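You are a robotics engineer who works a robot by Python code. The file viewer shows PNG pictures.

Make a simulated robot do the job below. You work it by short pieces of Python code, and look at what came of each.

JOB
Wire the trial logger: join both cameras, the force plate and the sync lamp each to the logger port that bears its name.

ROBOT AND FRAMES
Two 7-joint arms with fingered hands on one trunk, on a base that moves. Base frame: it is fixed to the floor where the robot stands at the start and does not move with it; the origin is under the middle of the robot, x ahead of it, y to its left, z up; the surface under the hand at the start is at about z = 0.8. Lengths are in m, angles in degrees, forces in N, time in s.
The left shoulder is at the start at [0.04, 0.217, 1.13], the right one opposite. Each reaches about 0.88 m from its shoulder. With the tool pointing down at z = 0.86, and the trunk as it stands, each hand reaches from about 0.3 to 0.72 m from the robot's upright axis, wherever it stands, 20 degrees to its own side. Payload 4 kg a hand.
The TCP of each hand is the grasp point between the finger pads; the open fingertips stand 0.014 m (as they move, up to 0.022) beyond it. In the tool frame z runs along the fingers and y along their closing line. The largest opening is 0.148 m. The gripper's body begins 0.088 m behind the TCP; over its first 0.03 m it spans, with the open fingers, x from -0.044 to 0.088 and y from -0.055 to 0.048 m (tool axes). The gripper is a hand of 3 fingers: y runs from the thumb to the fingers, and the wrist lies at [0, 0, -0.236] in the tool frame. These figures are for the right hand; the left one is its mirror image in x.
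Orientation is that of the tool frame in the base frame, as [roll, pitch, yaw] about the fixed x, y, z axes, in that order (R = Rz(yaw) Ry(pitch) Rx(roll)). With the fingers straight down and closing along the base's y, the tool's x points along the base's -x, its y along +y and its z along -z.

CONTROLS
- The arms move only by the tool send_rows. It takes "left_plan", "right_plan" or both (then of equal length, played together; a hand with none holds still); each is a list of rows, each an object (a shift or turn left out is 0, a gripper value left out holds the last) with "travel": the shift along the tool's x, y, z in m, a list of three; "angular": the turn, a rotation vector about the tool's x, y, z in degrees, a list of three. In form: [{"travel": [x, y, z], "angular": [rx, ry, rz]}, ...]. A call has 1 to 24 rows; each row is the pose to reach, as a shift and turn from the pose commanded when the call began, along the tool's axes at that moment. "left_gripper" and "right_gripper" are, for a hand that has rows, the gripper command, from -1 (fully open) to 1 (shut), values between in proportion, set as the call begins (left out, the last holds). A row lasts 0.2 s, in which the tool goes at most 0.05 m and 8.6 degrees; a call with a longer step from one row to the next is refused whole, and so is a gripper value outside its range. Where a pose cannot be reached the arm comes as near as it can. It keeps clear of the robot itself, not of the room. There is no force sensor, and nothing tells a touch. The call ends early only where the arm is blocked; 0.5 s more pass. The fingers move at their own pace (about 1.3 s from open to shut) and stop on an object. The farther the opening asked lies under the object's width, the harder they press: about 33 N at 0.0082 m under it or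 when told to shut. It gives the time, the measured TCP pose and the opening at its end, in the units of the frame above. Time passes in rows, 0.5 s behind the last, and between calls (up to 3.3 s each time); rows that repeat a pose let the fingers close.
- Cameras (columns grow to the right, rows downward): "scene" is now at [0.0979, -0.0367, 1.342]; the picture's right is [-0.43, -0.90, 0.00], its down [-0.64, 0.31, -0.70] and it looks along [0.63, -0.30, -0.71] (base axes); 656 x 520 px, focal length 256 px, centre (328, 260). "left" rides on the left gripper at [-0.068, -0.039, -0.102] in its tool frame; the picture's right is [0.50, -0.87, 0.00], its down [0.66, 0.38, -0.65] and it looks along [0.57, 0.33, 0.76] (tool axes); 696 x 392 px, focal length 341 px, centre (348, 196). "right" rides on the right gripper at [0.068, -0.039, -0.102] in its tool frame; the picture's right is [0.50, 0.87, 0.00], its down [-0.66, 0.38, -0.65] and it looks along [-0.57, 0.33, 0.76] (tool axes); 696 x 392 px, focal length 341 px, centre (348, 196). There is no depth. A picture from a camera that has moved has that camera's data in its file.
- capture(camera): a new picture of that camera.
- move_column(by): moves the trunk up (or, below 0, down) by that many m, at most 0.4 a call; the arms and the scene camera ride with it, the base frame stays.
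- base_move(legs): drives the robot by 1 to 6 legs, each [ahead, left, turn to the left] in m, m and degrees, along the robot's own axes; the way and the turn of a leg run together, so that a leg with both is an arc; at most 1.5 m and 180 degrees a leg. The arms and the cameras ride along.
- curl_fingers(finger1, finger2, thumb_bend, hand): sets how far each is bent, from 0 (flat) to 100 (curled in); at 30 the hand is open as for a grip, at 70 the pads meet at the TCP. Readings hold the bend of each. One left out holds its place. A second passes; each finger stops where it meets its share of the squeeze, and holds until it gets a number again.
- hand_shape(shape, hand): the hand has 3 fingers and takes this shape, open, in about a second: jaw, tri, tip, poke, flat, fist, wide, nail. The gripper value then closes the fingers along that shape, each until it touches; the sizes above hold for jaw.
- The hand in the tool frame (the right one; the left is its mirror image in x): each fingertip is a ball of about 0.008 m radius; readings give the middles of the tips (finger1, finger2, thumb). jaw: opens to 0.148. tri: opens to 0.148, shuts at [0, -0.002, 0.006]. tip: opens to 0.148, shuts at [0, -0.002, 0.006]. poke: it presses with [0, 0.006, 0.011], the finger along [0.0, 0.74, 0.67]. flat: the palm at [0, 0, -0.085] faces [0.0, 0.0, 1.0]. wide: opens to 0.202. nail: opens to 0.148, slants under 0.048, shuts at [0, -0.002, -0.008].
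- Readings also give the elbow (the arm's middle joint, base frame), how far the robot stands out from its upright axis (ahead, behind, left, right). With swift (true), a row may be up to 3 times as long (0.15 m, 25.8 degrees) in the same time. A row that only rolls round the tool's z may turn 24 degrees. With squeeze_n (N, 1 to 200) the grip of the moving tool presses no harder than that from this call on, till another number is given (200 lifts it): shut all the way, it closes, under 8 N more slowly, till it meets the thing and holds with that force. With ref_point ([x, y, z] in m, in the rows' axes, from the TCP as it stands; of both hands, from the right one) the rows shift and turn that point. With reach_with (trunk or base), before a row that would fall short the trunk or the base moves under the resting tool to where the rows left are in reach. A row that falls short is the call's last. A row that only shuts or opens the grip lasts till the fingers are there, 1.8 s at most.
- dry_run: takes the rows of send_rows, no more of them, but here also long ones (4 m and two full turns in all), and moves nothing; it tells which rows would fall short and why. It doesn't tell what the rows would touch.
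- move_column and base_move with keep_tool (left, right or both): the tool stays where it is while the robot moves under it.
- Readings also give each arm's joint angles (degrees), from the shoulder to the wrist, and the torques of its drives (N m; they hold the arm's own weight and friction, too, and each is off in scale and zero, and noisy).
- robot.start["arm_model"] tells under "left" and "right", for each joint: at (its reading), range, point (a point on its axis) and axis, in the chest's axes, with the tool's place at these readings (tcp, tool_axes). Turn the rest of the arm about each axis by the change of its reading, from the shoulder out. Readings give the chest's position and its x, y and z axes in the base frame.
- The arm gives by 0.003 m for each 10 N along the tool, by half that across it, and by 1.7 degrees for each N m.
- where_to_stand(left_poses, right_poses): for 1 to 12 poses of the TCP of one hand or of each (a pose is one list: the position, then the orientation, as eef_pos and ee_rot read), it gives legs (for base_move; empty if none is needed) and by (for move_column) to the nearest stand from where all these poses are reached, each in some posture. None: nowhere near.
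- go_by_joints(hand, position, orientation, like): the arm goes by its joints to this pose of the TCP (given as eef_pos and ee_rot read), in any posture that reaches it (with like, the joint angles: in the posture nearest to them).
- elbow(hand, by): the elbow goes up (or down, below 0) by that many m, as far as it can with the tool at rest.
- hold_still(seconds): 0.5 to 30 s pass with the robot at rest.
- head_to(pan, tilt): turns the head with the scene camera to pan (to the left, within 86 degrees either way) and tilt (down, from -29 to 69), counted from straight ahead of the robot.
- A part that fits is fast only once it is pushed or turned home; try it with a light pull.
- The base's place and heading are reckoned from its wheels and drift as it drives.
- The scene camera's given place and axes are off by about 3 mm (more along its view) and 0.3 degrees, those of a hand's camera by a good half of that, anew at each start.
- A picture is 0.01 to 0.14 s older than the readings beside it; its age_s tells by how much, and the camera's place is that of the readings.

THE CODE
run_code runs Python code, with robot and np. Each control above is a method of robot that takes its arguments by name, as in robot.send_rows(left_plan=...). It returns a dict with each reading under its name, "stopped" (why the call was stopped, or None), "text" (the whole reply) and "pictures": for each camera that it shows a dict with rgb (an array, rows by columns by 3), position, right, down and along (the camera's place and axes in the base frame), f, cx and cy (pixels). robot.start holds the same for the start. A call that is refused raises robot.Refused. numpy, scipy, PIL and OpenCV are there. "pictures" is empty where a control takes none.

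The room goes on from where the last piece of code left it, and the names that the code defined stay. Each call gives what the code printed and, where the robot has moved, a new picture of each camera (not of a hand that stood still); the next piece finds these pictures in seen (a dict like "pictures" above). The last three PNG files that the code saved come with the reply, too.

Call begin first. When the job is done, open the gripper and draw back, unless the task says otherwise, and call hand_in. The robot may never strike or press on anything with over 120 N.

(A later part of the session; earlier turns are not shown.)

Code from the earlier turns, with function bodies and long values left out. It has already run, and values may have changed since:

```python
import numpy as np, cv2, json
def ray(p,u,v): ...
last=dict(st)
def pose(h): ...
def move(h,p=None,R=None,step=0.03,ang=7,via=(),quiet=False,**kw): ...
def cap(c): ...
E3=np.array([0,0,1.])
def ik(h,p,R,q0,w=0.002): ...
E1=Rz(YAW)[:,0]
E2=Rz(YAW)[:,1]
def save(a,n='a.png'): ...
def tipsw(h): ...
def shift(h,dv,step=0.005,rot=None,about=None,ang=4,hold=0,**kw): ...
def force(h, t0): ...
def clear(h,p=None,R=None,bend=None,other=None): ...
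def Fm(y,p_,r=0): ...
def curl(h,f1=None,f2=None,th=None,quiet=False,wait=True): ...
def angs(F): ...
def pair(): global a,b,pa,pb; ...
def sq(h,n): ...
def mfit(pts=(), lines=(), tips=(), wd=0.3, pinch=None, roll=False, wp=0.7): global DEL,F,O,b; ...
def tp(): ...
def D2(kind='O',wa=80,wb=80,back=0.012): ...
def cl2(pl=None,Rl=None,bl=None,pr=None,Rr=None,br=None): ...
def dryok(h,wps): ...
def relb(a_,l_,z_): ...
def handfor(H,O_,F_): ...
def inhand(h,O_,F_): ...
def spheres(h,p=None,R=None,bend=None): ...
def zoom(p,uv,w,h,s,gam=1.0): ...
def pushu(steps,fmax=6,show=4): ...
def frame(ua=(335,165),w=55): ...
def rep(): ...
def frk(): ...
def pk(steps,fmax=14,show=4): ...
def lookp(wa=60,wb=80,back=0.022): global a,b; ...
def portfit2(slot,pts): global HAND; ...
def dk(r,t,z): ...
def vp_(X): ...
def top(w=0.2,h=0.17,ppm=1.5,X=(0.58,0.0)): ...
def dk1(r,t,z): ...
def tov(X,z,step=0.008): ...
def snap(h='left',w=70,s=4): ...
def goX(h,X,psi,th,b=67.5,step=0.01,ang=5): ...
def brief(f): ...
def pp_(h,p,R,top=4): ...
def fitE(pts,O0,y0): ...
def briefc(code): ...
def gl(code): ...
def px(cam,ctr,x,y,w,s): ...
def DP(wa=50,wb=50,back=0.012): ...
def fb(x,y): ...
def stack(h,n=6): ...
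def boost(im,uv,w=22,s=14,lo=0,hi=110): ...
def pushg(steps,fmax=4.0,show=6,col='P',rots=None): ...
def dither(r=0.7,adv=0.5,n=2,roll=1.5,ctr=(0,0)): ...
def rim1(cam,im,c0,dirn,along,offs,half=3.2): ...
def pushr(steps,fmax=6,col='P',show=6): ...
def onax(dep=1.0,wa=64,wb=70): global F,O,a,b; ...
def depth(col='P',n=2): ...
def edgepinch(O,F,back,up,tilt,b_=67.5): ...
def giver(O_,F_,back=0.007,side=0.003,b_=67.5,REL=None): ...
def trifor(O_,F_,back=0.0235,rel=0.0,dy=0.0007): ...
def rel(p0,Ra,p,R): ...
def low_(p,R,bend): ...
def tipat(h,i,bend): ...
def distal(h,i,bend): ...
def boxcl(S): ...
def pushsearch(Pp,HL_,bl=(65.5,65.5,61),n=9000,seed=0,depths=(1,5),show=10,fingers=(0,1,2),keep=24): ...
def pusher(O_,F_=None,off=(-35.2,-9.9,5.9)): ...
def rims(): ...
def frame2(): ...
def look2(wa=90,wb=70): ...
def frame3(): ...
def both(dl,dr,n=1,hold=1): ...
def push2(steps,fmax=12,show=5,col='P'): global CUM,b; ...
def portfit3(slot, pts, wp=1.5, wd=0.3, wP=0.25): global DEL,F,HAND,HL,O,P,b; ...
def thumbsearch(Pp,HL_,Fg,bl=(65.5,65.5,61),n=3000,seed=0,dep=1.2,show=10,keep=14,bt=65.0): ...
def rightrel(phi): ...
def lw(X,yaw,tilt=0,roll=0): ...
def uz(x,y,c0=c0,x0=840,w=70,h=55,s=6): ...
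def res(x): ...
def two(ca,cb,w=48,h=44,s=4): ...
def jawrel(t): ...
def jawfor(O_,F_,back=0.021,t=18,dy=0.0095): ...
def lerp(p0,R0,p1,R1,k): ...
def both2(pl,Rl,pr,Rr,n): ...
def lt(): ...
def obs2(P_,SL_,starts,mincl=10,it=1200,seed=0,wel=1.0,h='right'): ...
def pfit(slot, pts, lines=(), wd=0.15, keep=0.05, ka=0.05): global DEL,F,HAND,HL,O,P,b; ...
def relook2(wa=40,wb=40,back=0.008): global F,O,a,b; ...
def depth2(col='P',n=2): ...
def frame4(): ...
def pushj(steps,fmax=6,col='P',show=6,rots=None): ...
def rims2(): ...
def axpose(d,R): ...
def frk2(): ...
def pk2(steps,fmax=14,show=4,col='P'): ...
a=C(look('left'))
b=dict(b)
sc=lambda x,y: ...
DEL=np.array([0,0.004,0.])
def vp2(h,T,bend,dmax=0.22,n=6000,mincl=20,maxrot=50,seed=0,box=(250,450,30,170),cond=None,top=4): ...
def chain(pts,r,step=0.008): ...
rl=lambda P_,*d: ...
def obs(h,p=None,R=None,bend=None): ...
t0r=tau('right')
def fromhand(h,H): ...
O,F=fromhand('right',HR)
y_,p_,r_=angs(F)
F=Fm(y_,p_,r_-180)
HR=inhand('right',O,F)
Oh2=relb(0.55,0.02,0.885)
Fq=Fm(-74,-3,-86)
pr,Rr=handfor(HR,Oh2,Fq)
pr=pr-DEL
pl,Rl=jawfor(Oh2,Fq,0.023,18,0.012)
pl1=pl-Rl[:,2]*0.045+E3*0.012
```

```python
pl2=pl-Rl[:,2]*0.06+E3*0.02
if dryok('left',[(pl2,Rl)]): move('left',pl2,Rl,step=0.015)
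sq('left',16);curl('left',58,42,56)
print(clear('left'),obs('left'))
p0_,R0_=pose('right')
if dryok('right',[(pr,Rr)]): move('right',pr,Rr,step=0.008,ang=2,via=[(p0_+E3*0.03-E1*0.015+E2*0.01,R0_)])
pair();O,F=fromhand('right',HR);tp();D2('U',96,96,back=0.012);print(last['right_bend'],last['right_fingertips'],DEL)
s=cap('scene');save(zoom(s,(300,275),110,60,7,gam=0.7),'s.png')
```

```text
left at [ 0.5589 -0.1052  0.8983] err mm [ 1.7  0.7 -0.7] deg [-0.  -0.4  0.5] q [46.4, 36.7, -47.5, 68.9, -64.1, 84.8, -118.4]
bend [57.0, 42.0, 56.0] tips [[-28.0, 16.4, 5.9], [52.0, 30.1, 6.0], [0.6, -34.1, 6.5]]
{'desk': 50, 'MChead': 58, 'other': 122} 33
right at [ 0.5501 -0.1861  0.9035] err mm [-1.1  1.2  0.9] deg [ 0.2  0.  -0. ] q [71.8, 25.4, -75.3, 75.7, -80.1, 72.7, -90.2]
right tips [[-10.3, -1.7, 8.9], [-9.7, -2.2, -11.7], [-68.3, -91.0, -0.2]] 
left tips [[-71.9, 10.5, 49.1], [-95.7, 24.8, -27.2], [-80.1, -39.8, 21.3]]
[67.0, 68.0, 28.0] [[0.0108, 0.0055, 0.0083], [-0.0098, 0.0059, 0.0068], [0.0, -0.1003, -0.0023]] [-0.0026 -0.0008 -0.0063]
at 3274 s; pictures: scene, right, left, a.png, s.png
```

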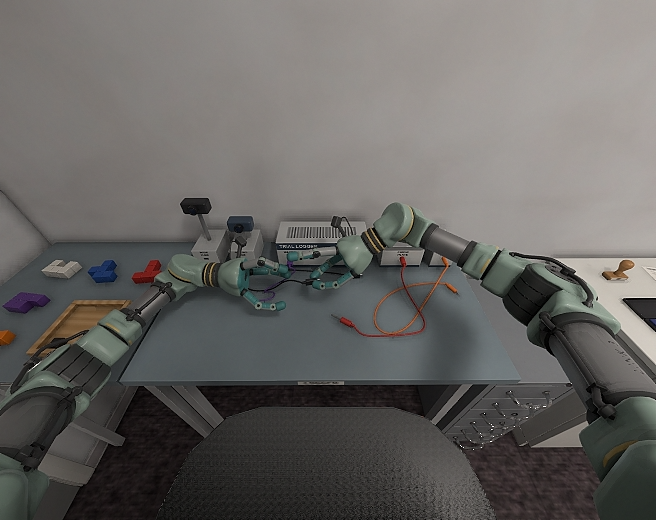

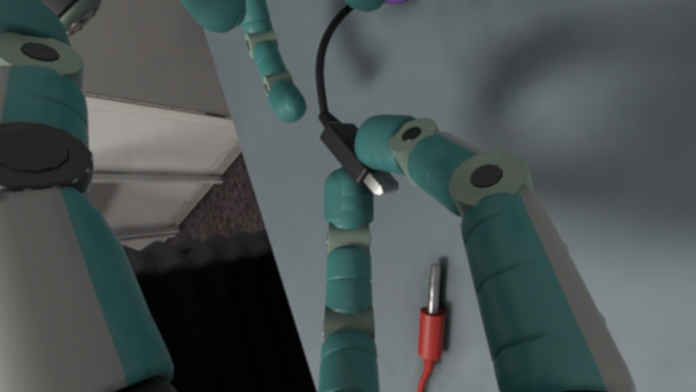

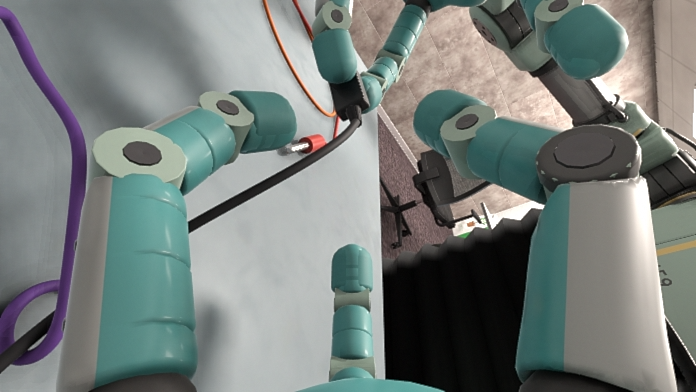

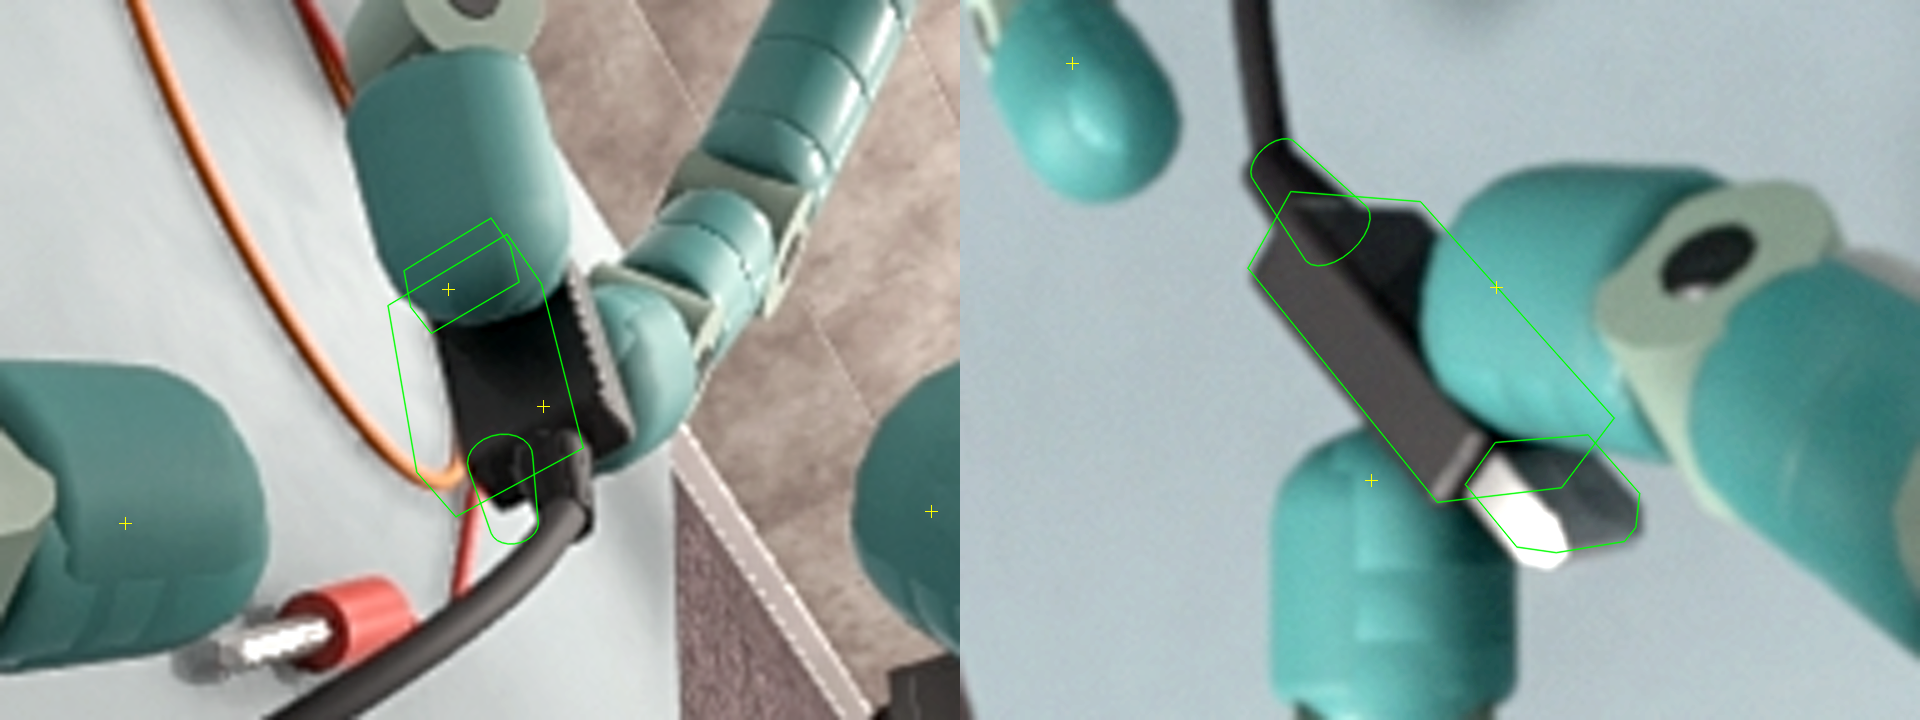

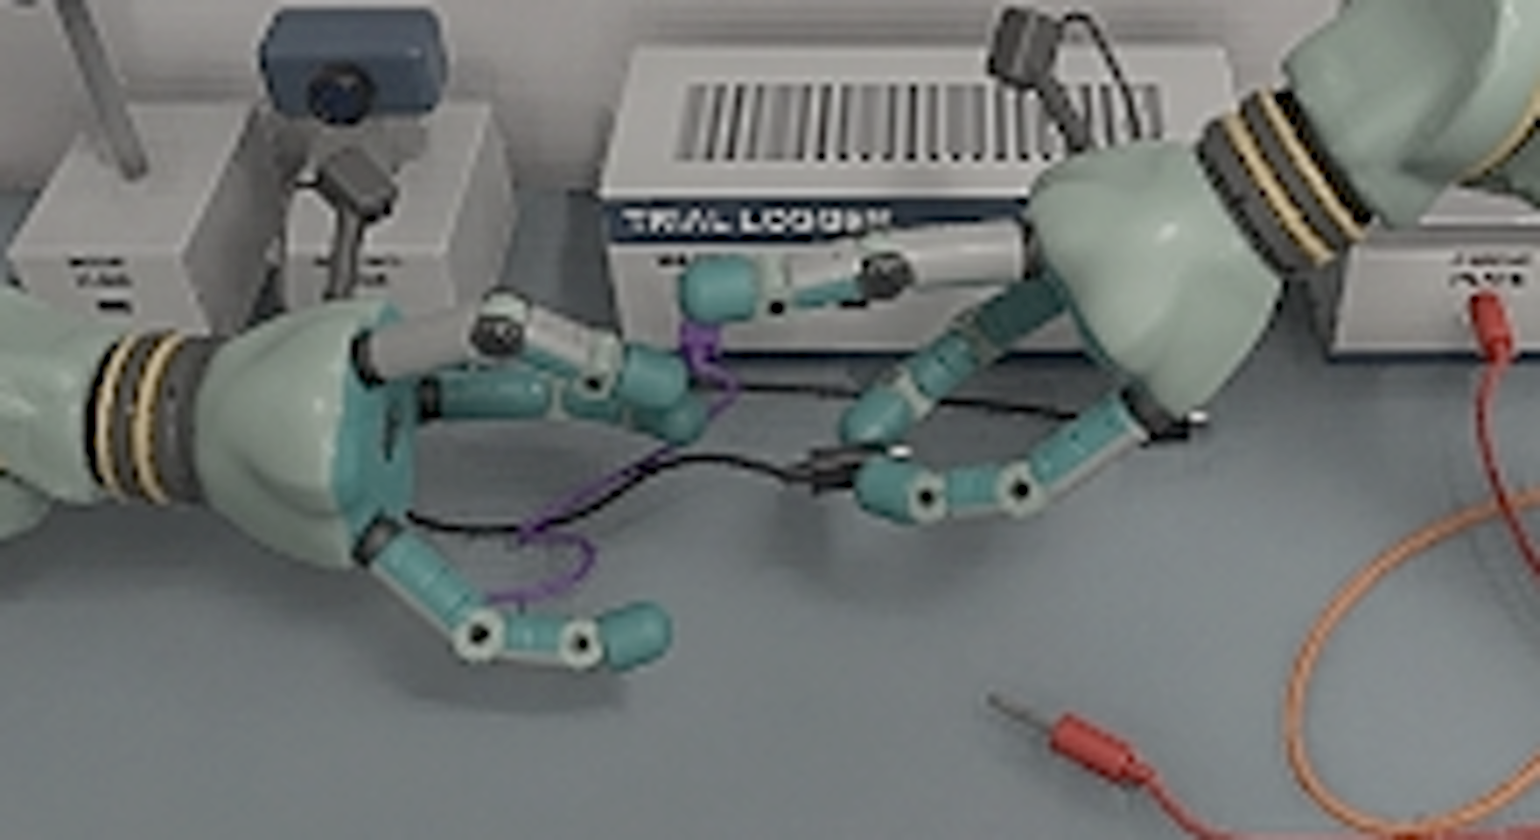

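```python
mfit([(628,438,(-28,-7.7,-3.7)),(592,405,(-28,-7.7,3.7)),(468,468,(-28,7.7,3.7)),(505,507,(-28,7.7,-3.7)),(572,522,(-38,0,0),0.6),
      (1435,497,(0,-7.7,-3.7)),(1485,435,(0,-7.7,3.7)),(1250,272,(-28,-7.7,-3.7)),(1265,160,(-38,0,0),0.5),(1548,568,(9.5,-5,0)),(1415,208,(-28,7.7,3.7),0.7)],roll=True,pinch='right')
HR=inhand('right',O,F);print(DEL)
save(zoom(a,(60,300),70,80,6,gam=0.8),'z.png');D2('U',96,96,back=0.012)
```

```text
d [-3.3 -0.1  3. ] dO [-3.3 -1.1  4.7] ypr [-74.5  -2.  -87.6] res [-0.1  0.9  0.4 -1.3  0.2  0.1  0.   0.4 -1.2 -0.  -0.6  1.8 -0.3  0.2 -0.6 -1.   0.8  0.5  0.9 -1.5 -0.   0.5 -0.2]
right tips [[-11.3, -0.3, 8.8], [-10.6, -0.3, -11.8], [-67.4, -90.5, -3.0]] 
left tips [[-72.7, 12.6, 52.1], [-96.3, 28.4, -24.0], [-79.7, -37.1, 22.9]]
[-0.0059 -0.0009 -0.0033]
at 3274 s; pictures: z.png, a.png
```

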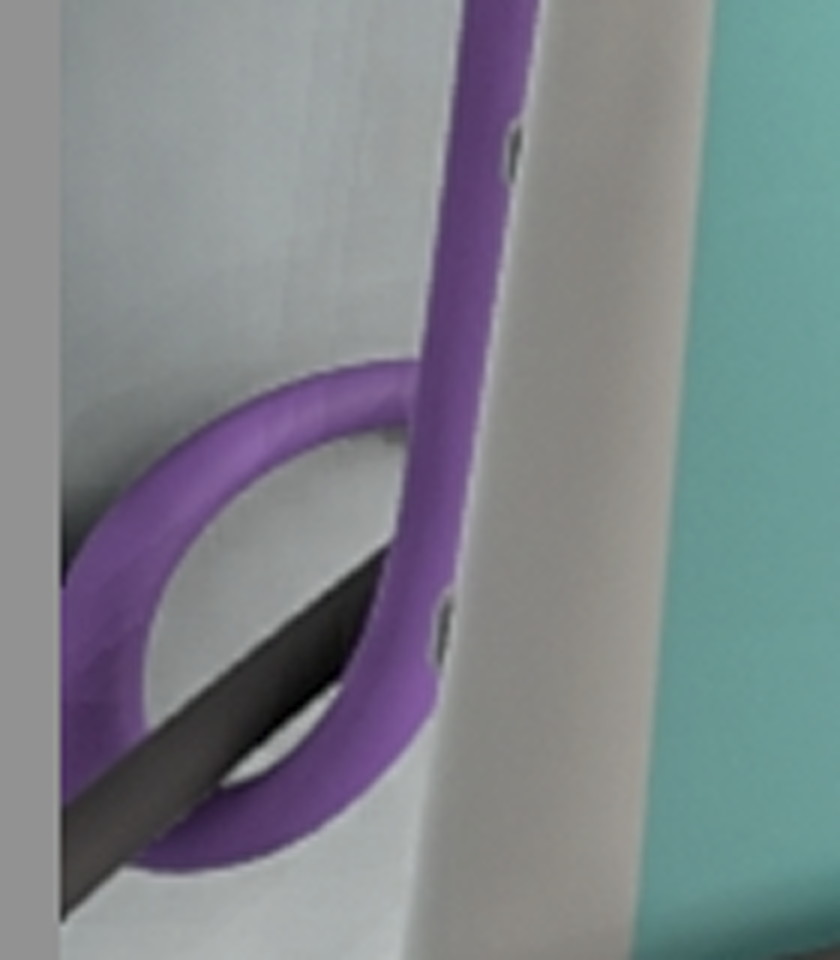

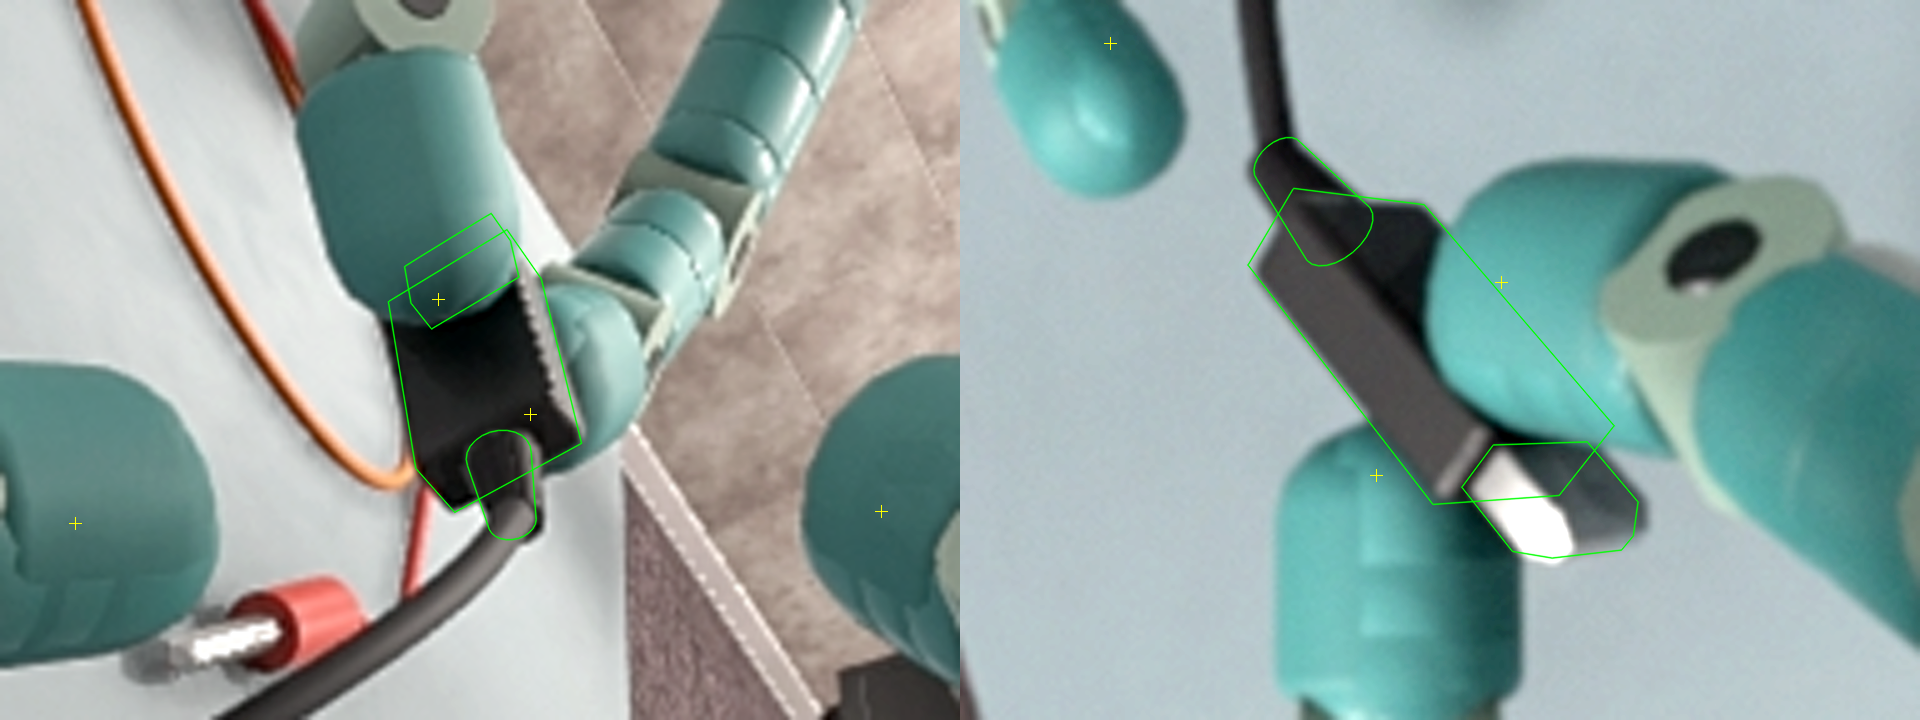

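```python
def leadtri(ca,pa_,cb,pb_):
    pb_=np.array(pb_,float);out=[]
    pa_=np.array(pa_,float);A_=np.vstack([np.linspace(u,v,30) for u,v in zip(pa_[:-1],pa_[1:])])
    RA=[ray(ca,*u) for u in A_]
    for u in pb_:
        o2,d2=ray(cb,*u);best=None
        for o1,d1 in RA:
            t=np.linalg.lstsq(np.stack([d1,-d2],1),o2-o1,rcond=None)[0];X1=o1+d1*t[0];X2=o2+d2*t[1];e=np.linalg.norm(X1-X2)
            if best is None or e<best[0]: best=(e,(X1+X2)/2)
        out.append(best[1]);print(np.round((best[1]-O)@F*1e3,1),round(best[0]*1e3,1))
    return np.array(out)
LD=leadtri(a,[(357,122),(345,137),(325,152),(300,165),(250,195),(195,225),(55,315),(0,365)],b,[(324,115),(321,95),(320,70),(323,45),(335,22),(350,8)])
LDs=chain(LD,0.002,0.002)
def ldcl(p,R,bend):
    S=spheres('left',p,R,bend)[:36];d=np.linalg.norm(S[:,None,:3]-LDs[None,:,:3],axis=2)-S[:,None,3]-0.002
    return [round(d[i*12:(i+1)*12].min()*1e3,1) for i in range(3)]
pl,Rl=jawfor(O,F,0.023,18,0.012)
for k in (0.06,0.04,0.02,0.01,0):
    print(k,ldcl(pl-Rl[:,2]*k,Rl,(57,42,56)),ldcl(pl-Rl[:,2]*k,Rl,(50,42,56)),cl2(pl-Rl[:,2]*k,Rl,(57,42,56)))
for bd in ((60,55,56),(64,64,56),(67,67,58),(69.3,69.3,60)): print(bd,ldcl(pl,Rl,bd),cl2(pl,Rl,bd))
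print(np.round((spheres('left',pl,Rl,(69.3,69.3,60))[:36:2,:3]-O)@F*1e3).tolist())
```

```text
[-38.   -0.4   0. ] 0.0
[-45.1  -0.7   5.4] 0.1
[-55.4   1.8  11.7] 0.0
[-64.9   5.4  19.3] 0.0
[-74.6  14.5  28. ] 0.1
[-82.7  26.6  34.9] 0.2
0.06 [np.float64(2.7), np.float64(56.1), np.float64(19.0)] [np.float64(14.6), np.float64(56.1), np.float64(19.0)] (np.float64(49.2), 31, 35)
0.04 [np.float64(15.2), np.float64(54.7), np.float64(12.2)] [np.float64(24.4), np.float64(54.7), np.float64(12.2)] (np.float64(36.2), 35, 11)
0.02 [np.float64(20.7), np.float64(50.1), np.float64(9.2)] [np.float64(24.4), np.float64(50.1), np.float64(9.2)] (np.float64(19.3), 35, 11)
0.01 [np.float64(16.5), np.float64(44.7), np.float64(10.1)] [np.float64(18.9), np.float64(44.7), np.float64(10.1)] (np.float64(12.1), 35, 11)
0 [np.float64(12.9), np.float64(40.6), np.float64(13.8)] [np.float64(14.2), np.float64(40.6), np.float64(13.8)] (np.float64(6.7), 35, 11)
(60, 55, 56) [np.float64(11.2), np.float64(30.3), np.float64(13.8)] (np.float64(6.7), 35, 11)
(64, 64, 56) [np.float64(8.9), np.float64(16.4), np.float64(13.8)] (np.float64(4.4), 11, 11)
(67, 67, 58) [np.float64(7.4), np.float64(12.2), np.float64(10.8)] (np.float64(2.4), 11, 11)
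(69.3, 69.3, 60) [np.float64(6.6), np.float64(8.6), np.float64(8.2)] (np.float64(1.4), 35, 11)
[[-93.0, 30.0, 55.0], [-67.0, 32.0, 51.0], [-48.0, 32.0, 44.0], [-36.0, 28.0, 33.0], [-29.0, 23.0, 23.0], [-25.0, 19.0, 14.0], [-112.0, 30.0, -4.0], [-89.0, 32.0, -16.0], [-69.0, 32.0, -21.0], [-53.0, 28.0, -19.0], [-41.0, 23.0, -15.0], [-33.0, 19.0, -10.0], [-103.0, -26.0, 26.0], [-80.0, -36.0, 18.0], [-60.0, -38.0, 12.0], [-45.0, -32.0, 7.0], [-34.0, -26.0, 4.0], [-27.0, -18.0, 1.0]]
at 3274 s; pictures: none, as the robot has not moved
```

```python
curl('left',50,45,55)
pl,Rl=jawfor(O,F,0.0235,18,0.012)
move('left',pl-Rl[:,2]*0.015,Rl,step=0.006,via=[(pl-Rl[:,2]*0.05+E3*0.008,Rl)])
pair();O,F=fromhand('right',HR);tp();D2('U',80,96,back=0.018);print(obs('left'),clear('left'))
```

```text
bend [50.0, 45.0, 55.0] tips [[-39.3, 22.7, 6.1], [47.7, 26.8, 5.6], [0.1, -35.3, 5.8]]
left at [ 0.5443 -0.1509  0.8811] err mm [-3.1 -0.8  0.4] deg [ 0.3  0.  -0.3] q [44.7, 32.2, -48.5, 69.7, -64.4, 80.9, -116.1]
right tips [[-11.3, -0.3, 8.8], [-10.6, -0.3, -11.8], [-67.4, -90.5, -3.0]] 
left tips [[-25.1, 34.0, 39.0], [-53.0, 38.0, -43.4], [-37.5, -24.0, 1.6]]
20 {'desk': 36, 'L1': 59, 'other': 15}
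at 3279 s; pictures: scene, left, a.png
```

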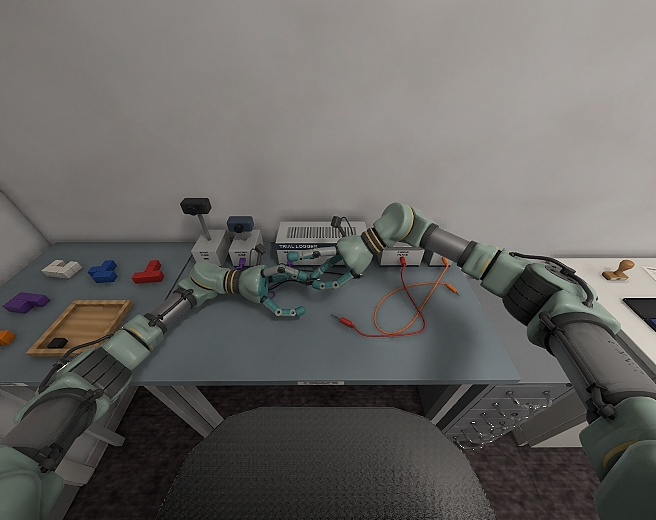

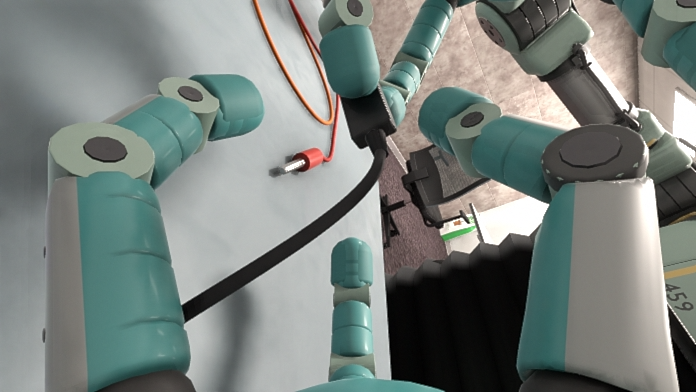

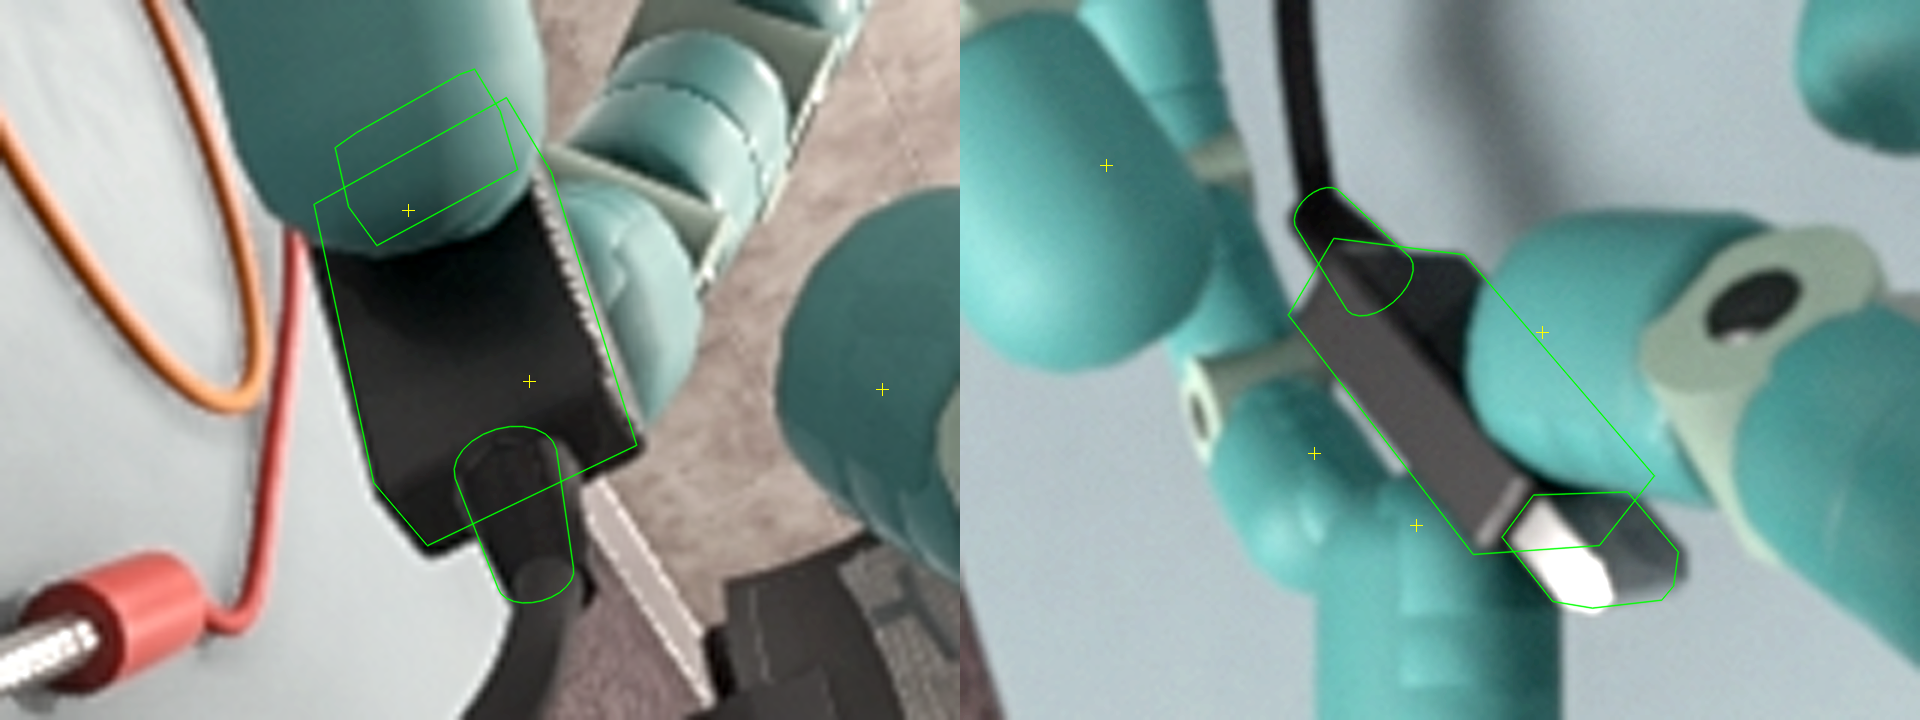

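```python
dv=pl-pose('left')[0]
shift('left',dv,step=0.003);tp()
curl('left',60,57,56);curl('left',64,64,None);curl('left',67,67,58)
pair();tp();D2('U',80,96,back=0.018)
```

```text
right tips [[-11.2, -0.3, 8.8], [-10.5, -0.3, -11.8], [-67.3, -90.5, -3.1]] 
left tips [[-10.9, 35.0, 38.2], [-38.6, 38.9, -44.3], [-23.2, -23.1, 0.8]]
bend [60.0, 56.0, 56.0] tips [[-23.4, 13.1, 5.8], [28.6, 16.5, 6.0], [-0.2, -34.2, 5.5]]
bend [64.0, 64.0, 56.0] tips [[-16.5, 10.2, 5.7], [16.9, 9.9, 6.4], [-0.2, -34.2, 5.5]]
bend [67.0, 67.0, 57.0] tips [[-11.6, 7.7, 6.8], [12.0, 7.3, 6.2], [-0.1, -31.7, 5.5]]
right tips [[-11.2, -0.3, 8.8], [-10.5, -0.3, -11.8], [-67.3, -90.5, -3.1]] 
left tips [[-18.9, 19.8, 11.6], [-26.9, 19.4, -10.7], [-23.5, -19.6, 1.0]]
at 3287 s; pictures: scene, left, a.png
```

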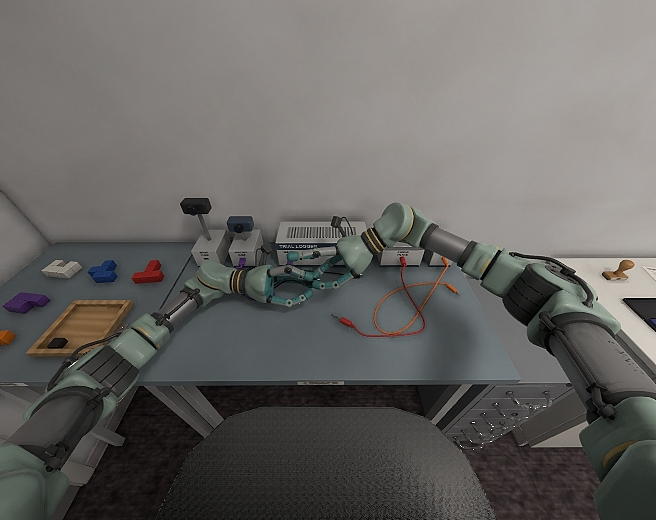

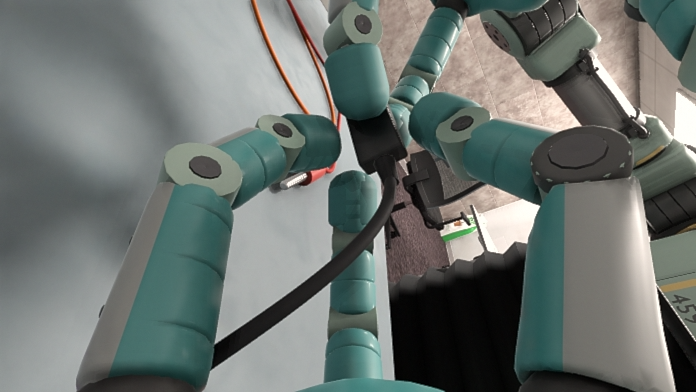

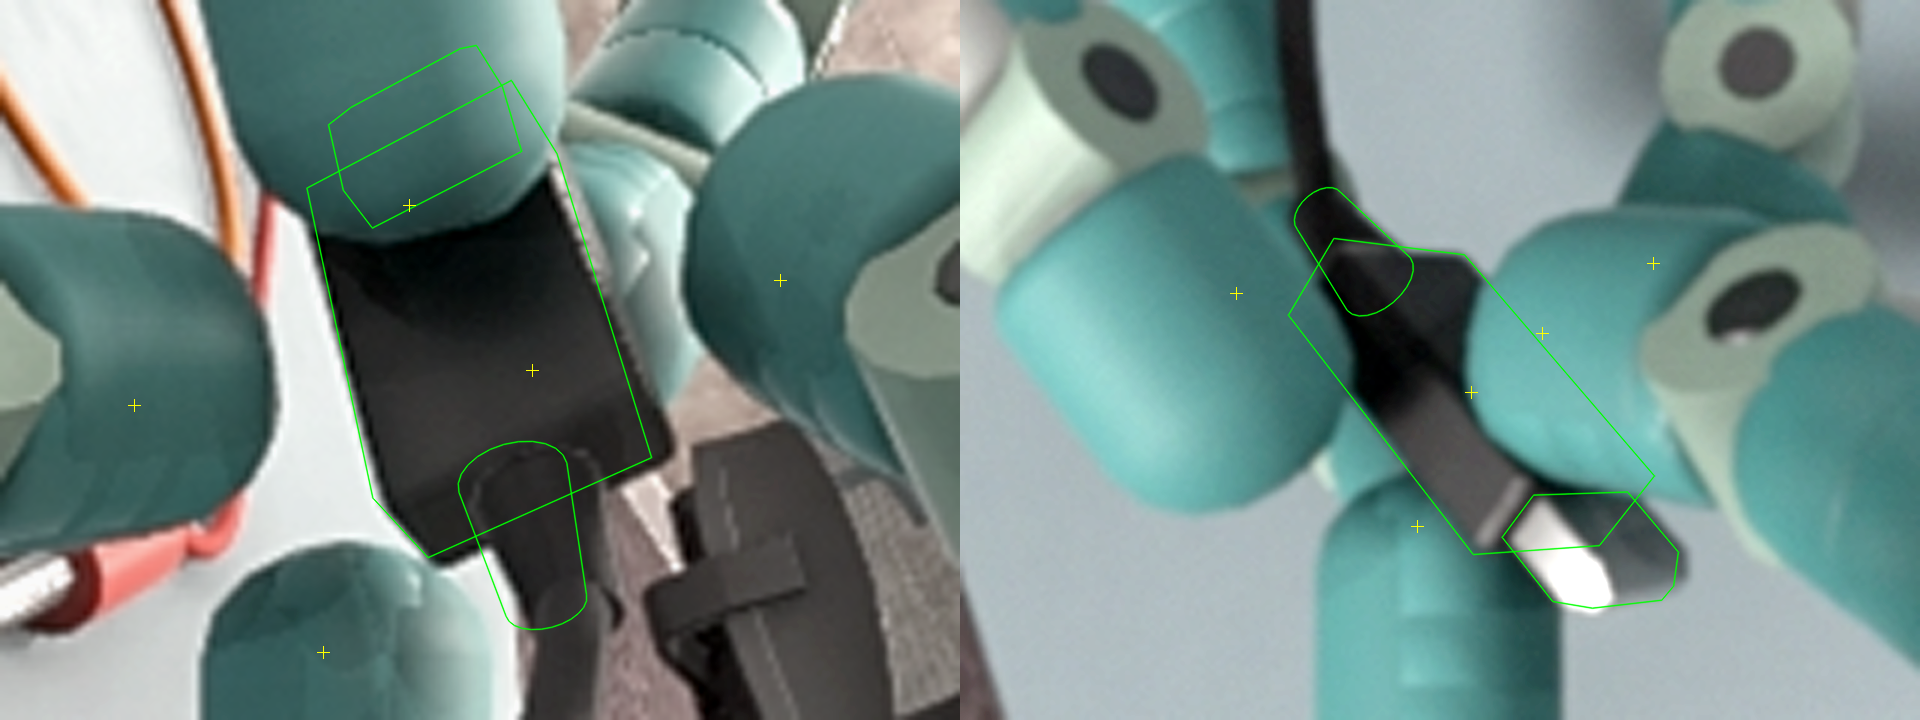

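```python
curl('left',69.3,69.3,58.5)
tl=(tipsw('left')-O)@F*1e3;print(np.round(tl,1))
shift('left',F@np.array([0.001,-0.0015,-0.0003]),step=0.001);tp()
curl('left',None,None,59.6)
pair();tp();D2('U',80,96,back=0.018)
```

```text
bend [69.0, 69.0, 58.0] tips [[-8.9, 5.1, 5.8], [9.0, 5.2, 5.3], [-0.1, -29.3, 5.8]]
[[-20.7  17.2   9.3]
 [-26.8  17.3  -7.5]
 [-23.2 -17.2   0.9]]
right tips [[-11.3, -0.4, 8.8], [-10.5, -0.4, -11.8], [-67.3, -90.6, -3.1]] 
left tips [[-20.8, 15.3, 9.9], [-26.8, 15.3, -6.9], [-23.3, -19.2, 1.5]]
bend [69.0, 69.0, 59.0] tips [[-8.9, 5.1, 5.8], [9.0, 5.2, 5.3], [-0.3, -27.2, 5.3]]
right tips [[-11.2, -0.3, 8.8], [-10.5, -0.3, -11.8], [-67.3, -90.5, -3.1]] 
left tips [[-20.9, 15.3, 9.9], [-26.9, 15.3, -6.9], [-23.8, -17.1, 1.9]]
at 3291 s; pictures: scene, left, a.png
```

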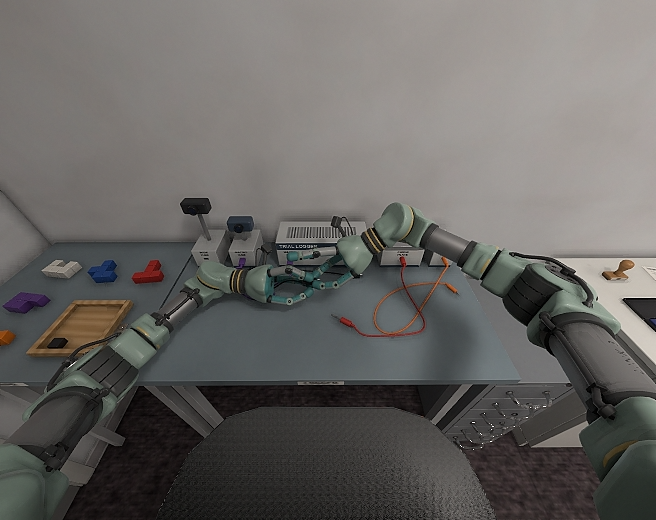

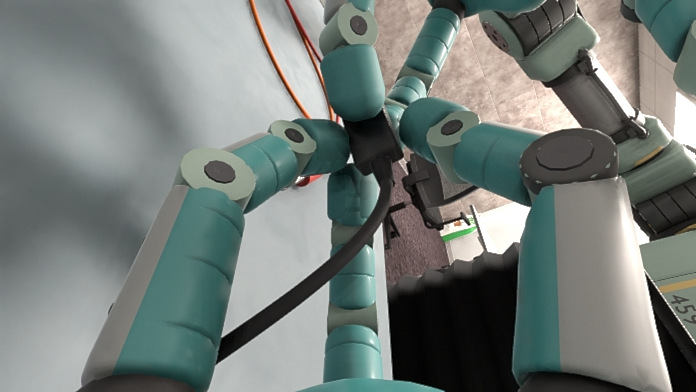

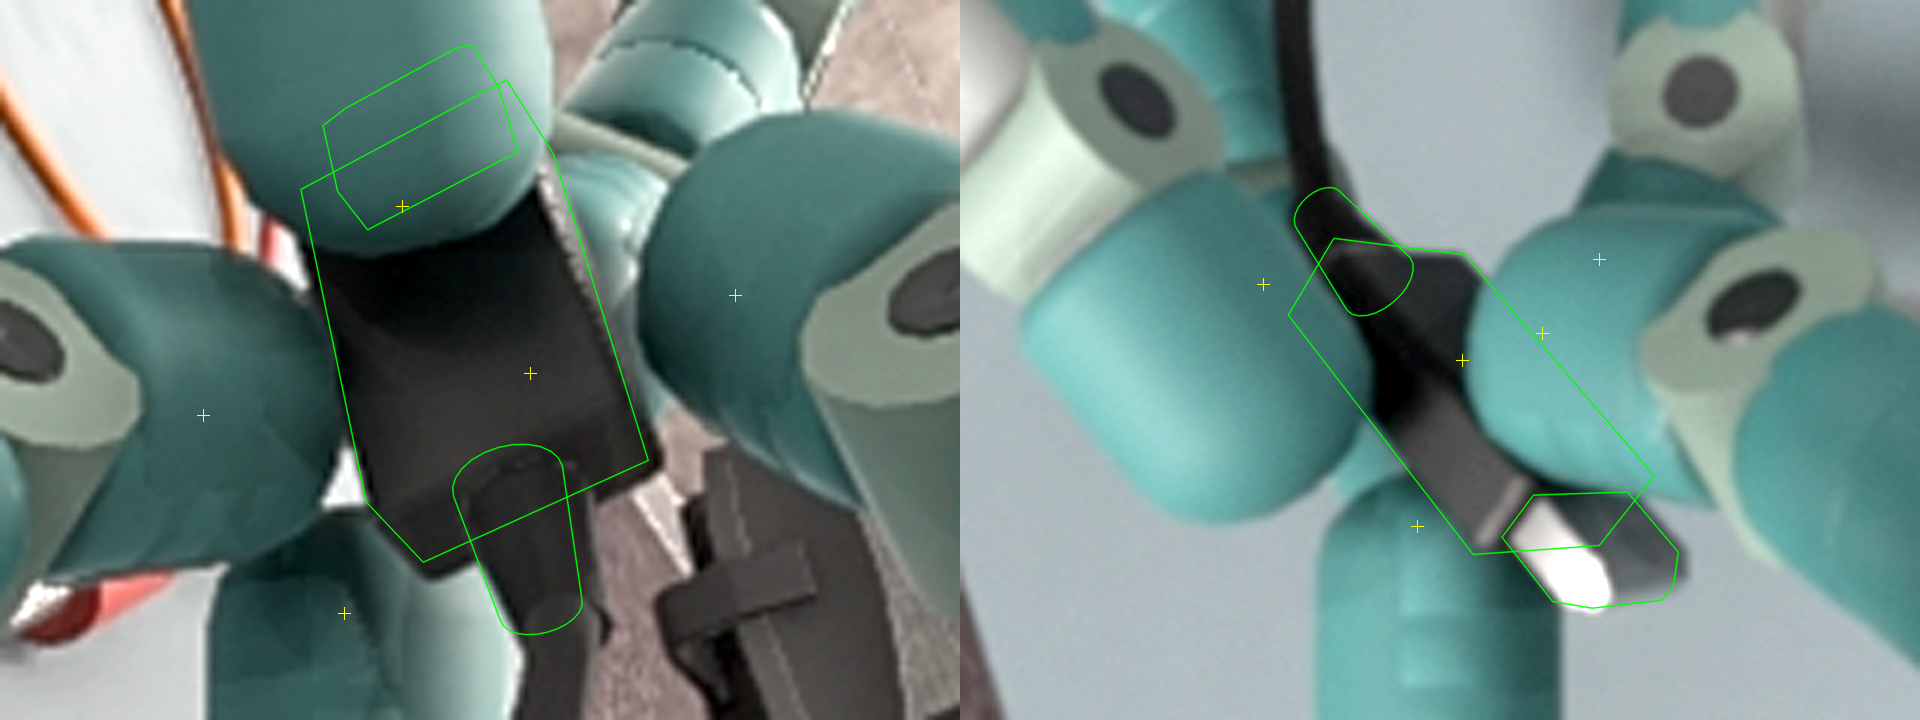

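```python
shift('left',F@np.array([0.0007,0,-0.0004]),step=0.001)
curl('left',70.5,70.5,62);tp()
curl('left',72,72,64)
pair();tp();D2('U',80,96,back=0.018);print(last['right_bend'],last['right_fingertips'])
```

```text
bend [69.0, 70.0, 62.0] tips [[-6.9, 5.1, 6.2], [6.8, 3.4, 5.0], [-0.2, -23.3, 6.1]]
right tips [[-11.6, -0.0, 8.8], [-10.8, 0.0, -11.9], [-67.6, -90.2, -3.1]] 
left tips [[-20.1, 15.2, 6.7], [-25.5, 13.4, -5.9], [-22.1, -13.2, 0.4]]
bend [70.0, 71.0, 65.0] tips [[-6.7, 6.2, 5.1], [7.2, 3.0, 4.6], [0.0, -21.0, 8.3]]
right tips [[-11.5, 0.1, 9.0], [-10.5, 1.1, -11.4], [-67.6, -90.1, -2.9]] 
left tips [[-22.6, 15.3, 7.9], [-27.4, 12.0, -5.1], [-21.5, -11.9, 0.6]]
[67.0, 67.0, 28.0] [[0.0108, 0.0055, 0.0083], [-0.0095, 0.0068, 0.0072], [0.0, -0.1003, -0.0023]]
at 3298 s; pictures: scene, left, a.png
```

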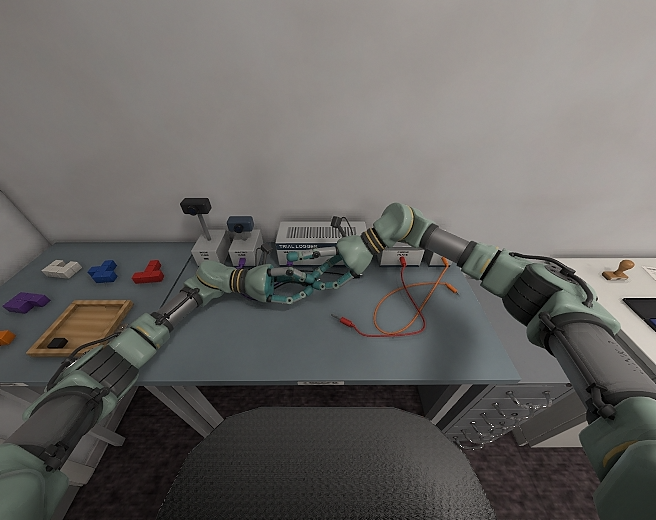

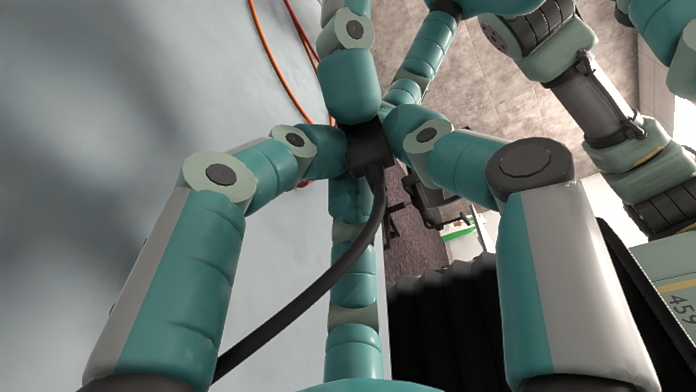

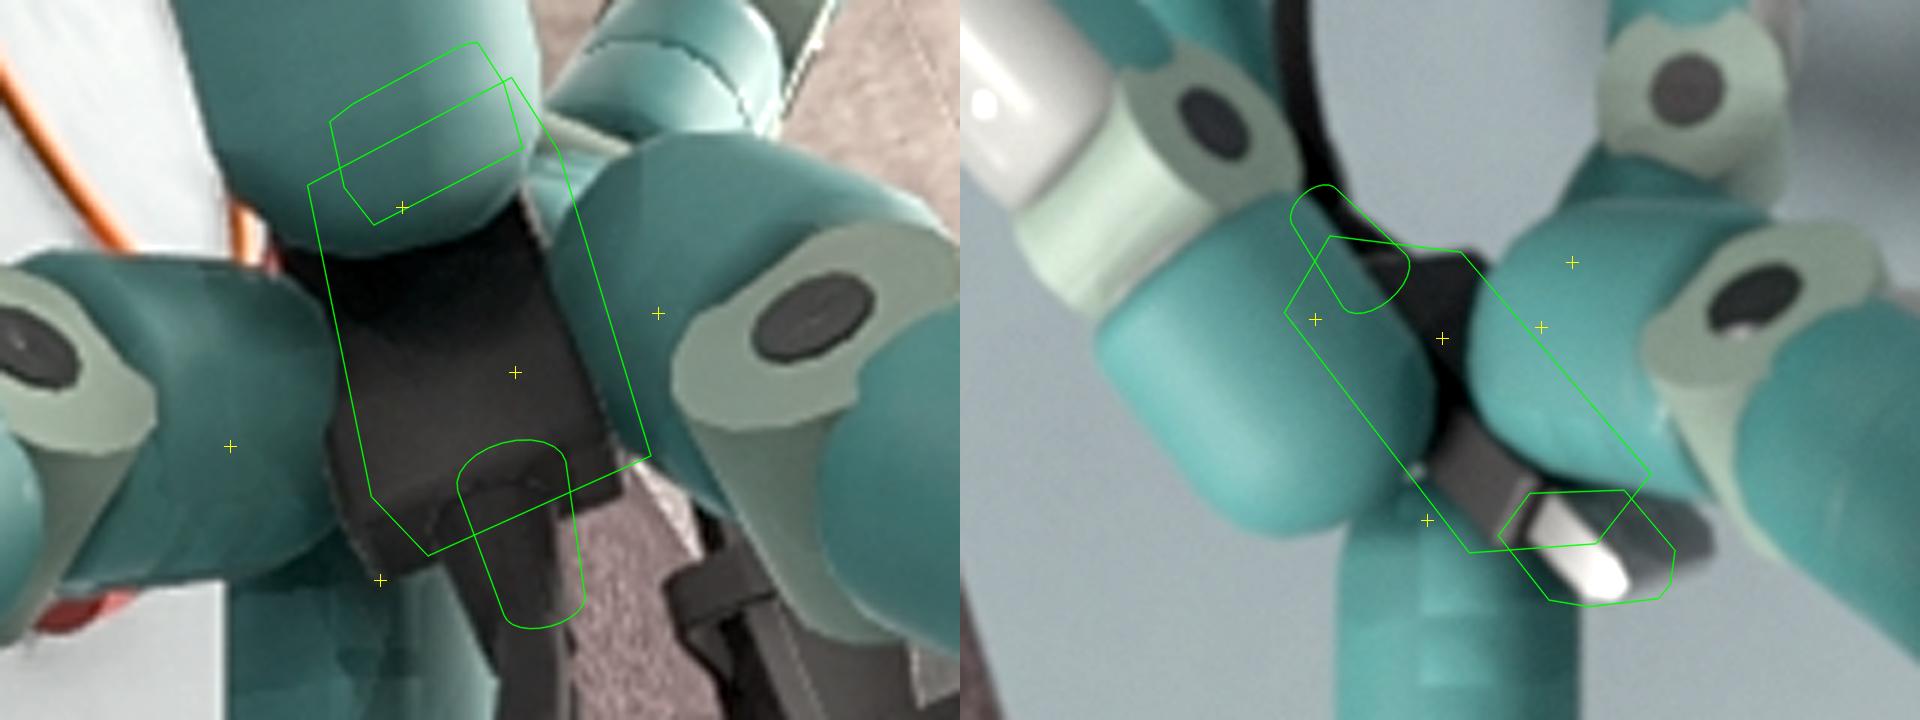

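```python
curl('right',66,66,None);lt();curl('right',63,63,None);lt()
shift('right',-pose('right')[1][:,2]*0.012+F[:,0]*0.015,step=0.004);lt()
curl('right',58,58,None)
curl('left',None,None,65.6)
pair();tp();D2('U',80,96,back=0.012)
```

```text
bend [66.0, 66.0, 28.0] tips [[11.3, 5.3, 9.0], [-11.2, 7.5, 7.2], [0.0, -100.3, -2.3]]
   L [70.0, 71.0, 65.0] [[-6.7, 6.2, 5.1], [7.2, 3.0, 4.6], [0.0, -21.0, 8.3]]
bend [63.0, 63.0, 28.0] tips [[18.5, 9.9, 6.8], [-18.3, 10.1, 5.5], [0.0, -100.3, -2.3]]
   L [70.0, 71.0, 65.0] [[-6.7, 6.2, 5.1], [7.2, 3.0, 4.6], [0.0, -21.0, 8.3]]
   L [70.0, 71.0, 65.0] [[-6.7, 6.2, 5.1], [7.2, 3.0, 4.6], [0.0, -21.0, 8.3]]
bend [57.0, 57.0, 28.0] tips [[27.6, 16.2, 5.1], [-26.9, 15.7, 5.8], [0.0, -100.3, -2.3]]
bend [68.0, 73.0, 65.0] tips [[-9.7, 5.8, 6.5], [2.5, 2.5, 2.7], [0.1, -20.5, 8.1]]
right tips [[23.6, -0.2, 24.4], [21.0, 1.5, -30.0], [-42.0, -96.5, -4.1]] 
left tips [[-19.6, 17.5, 11.3], [-28.1, 12.4, 0.4], [-23.1, -8.2, 1.1]]
at 3307 s; pictures: scene, right, a.png
```

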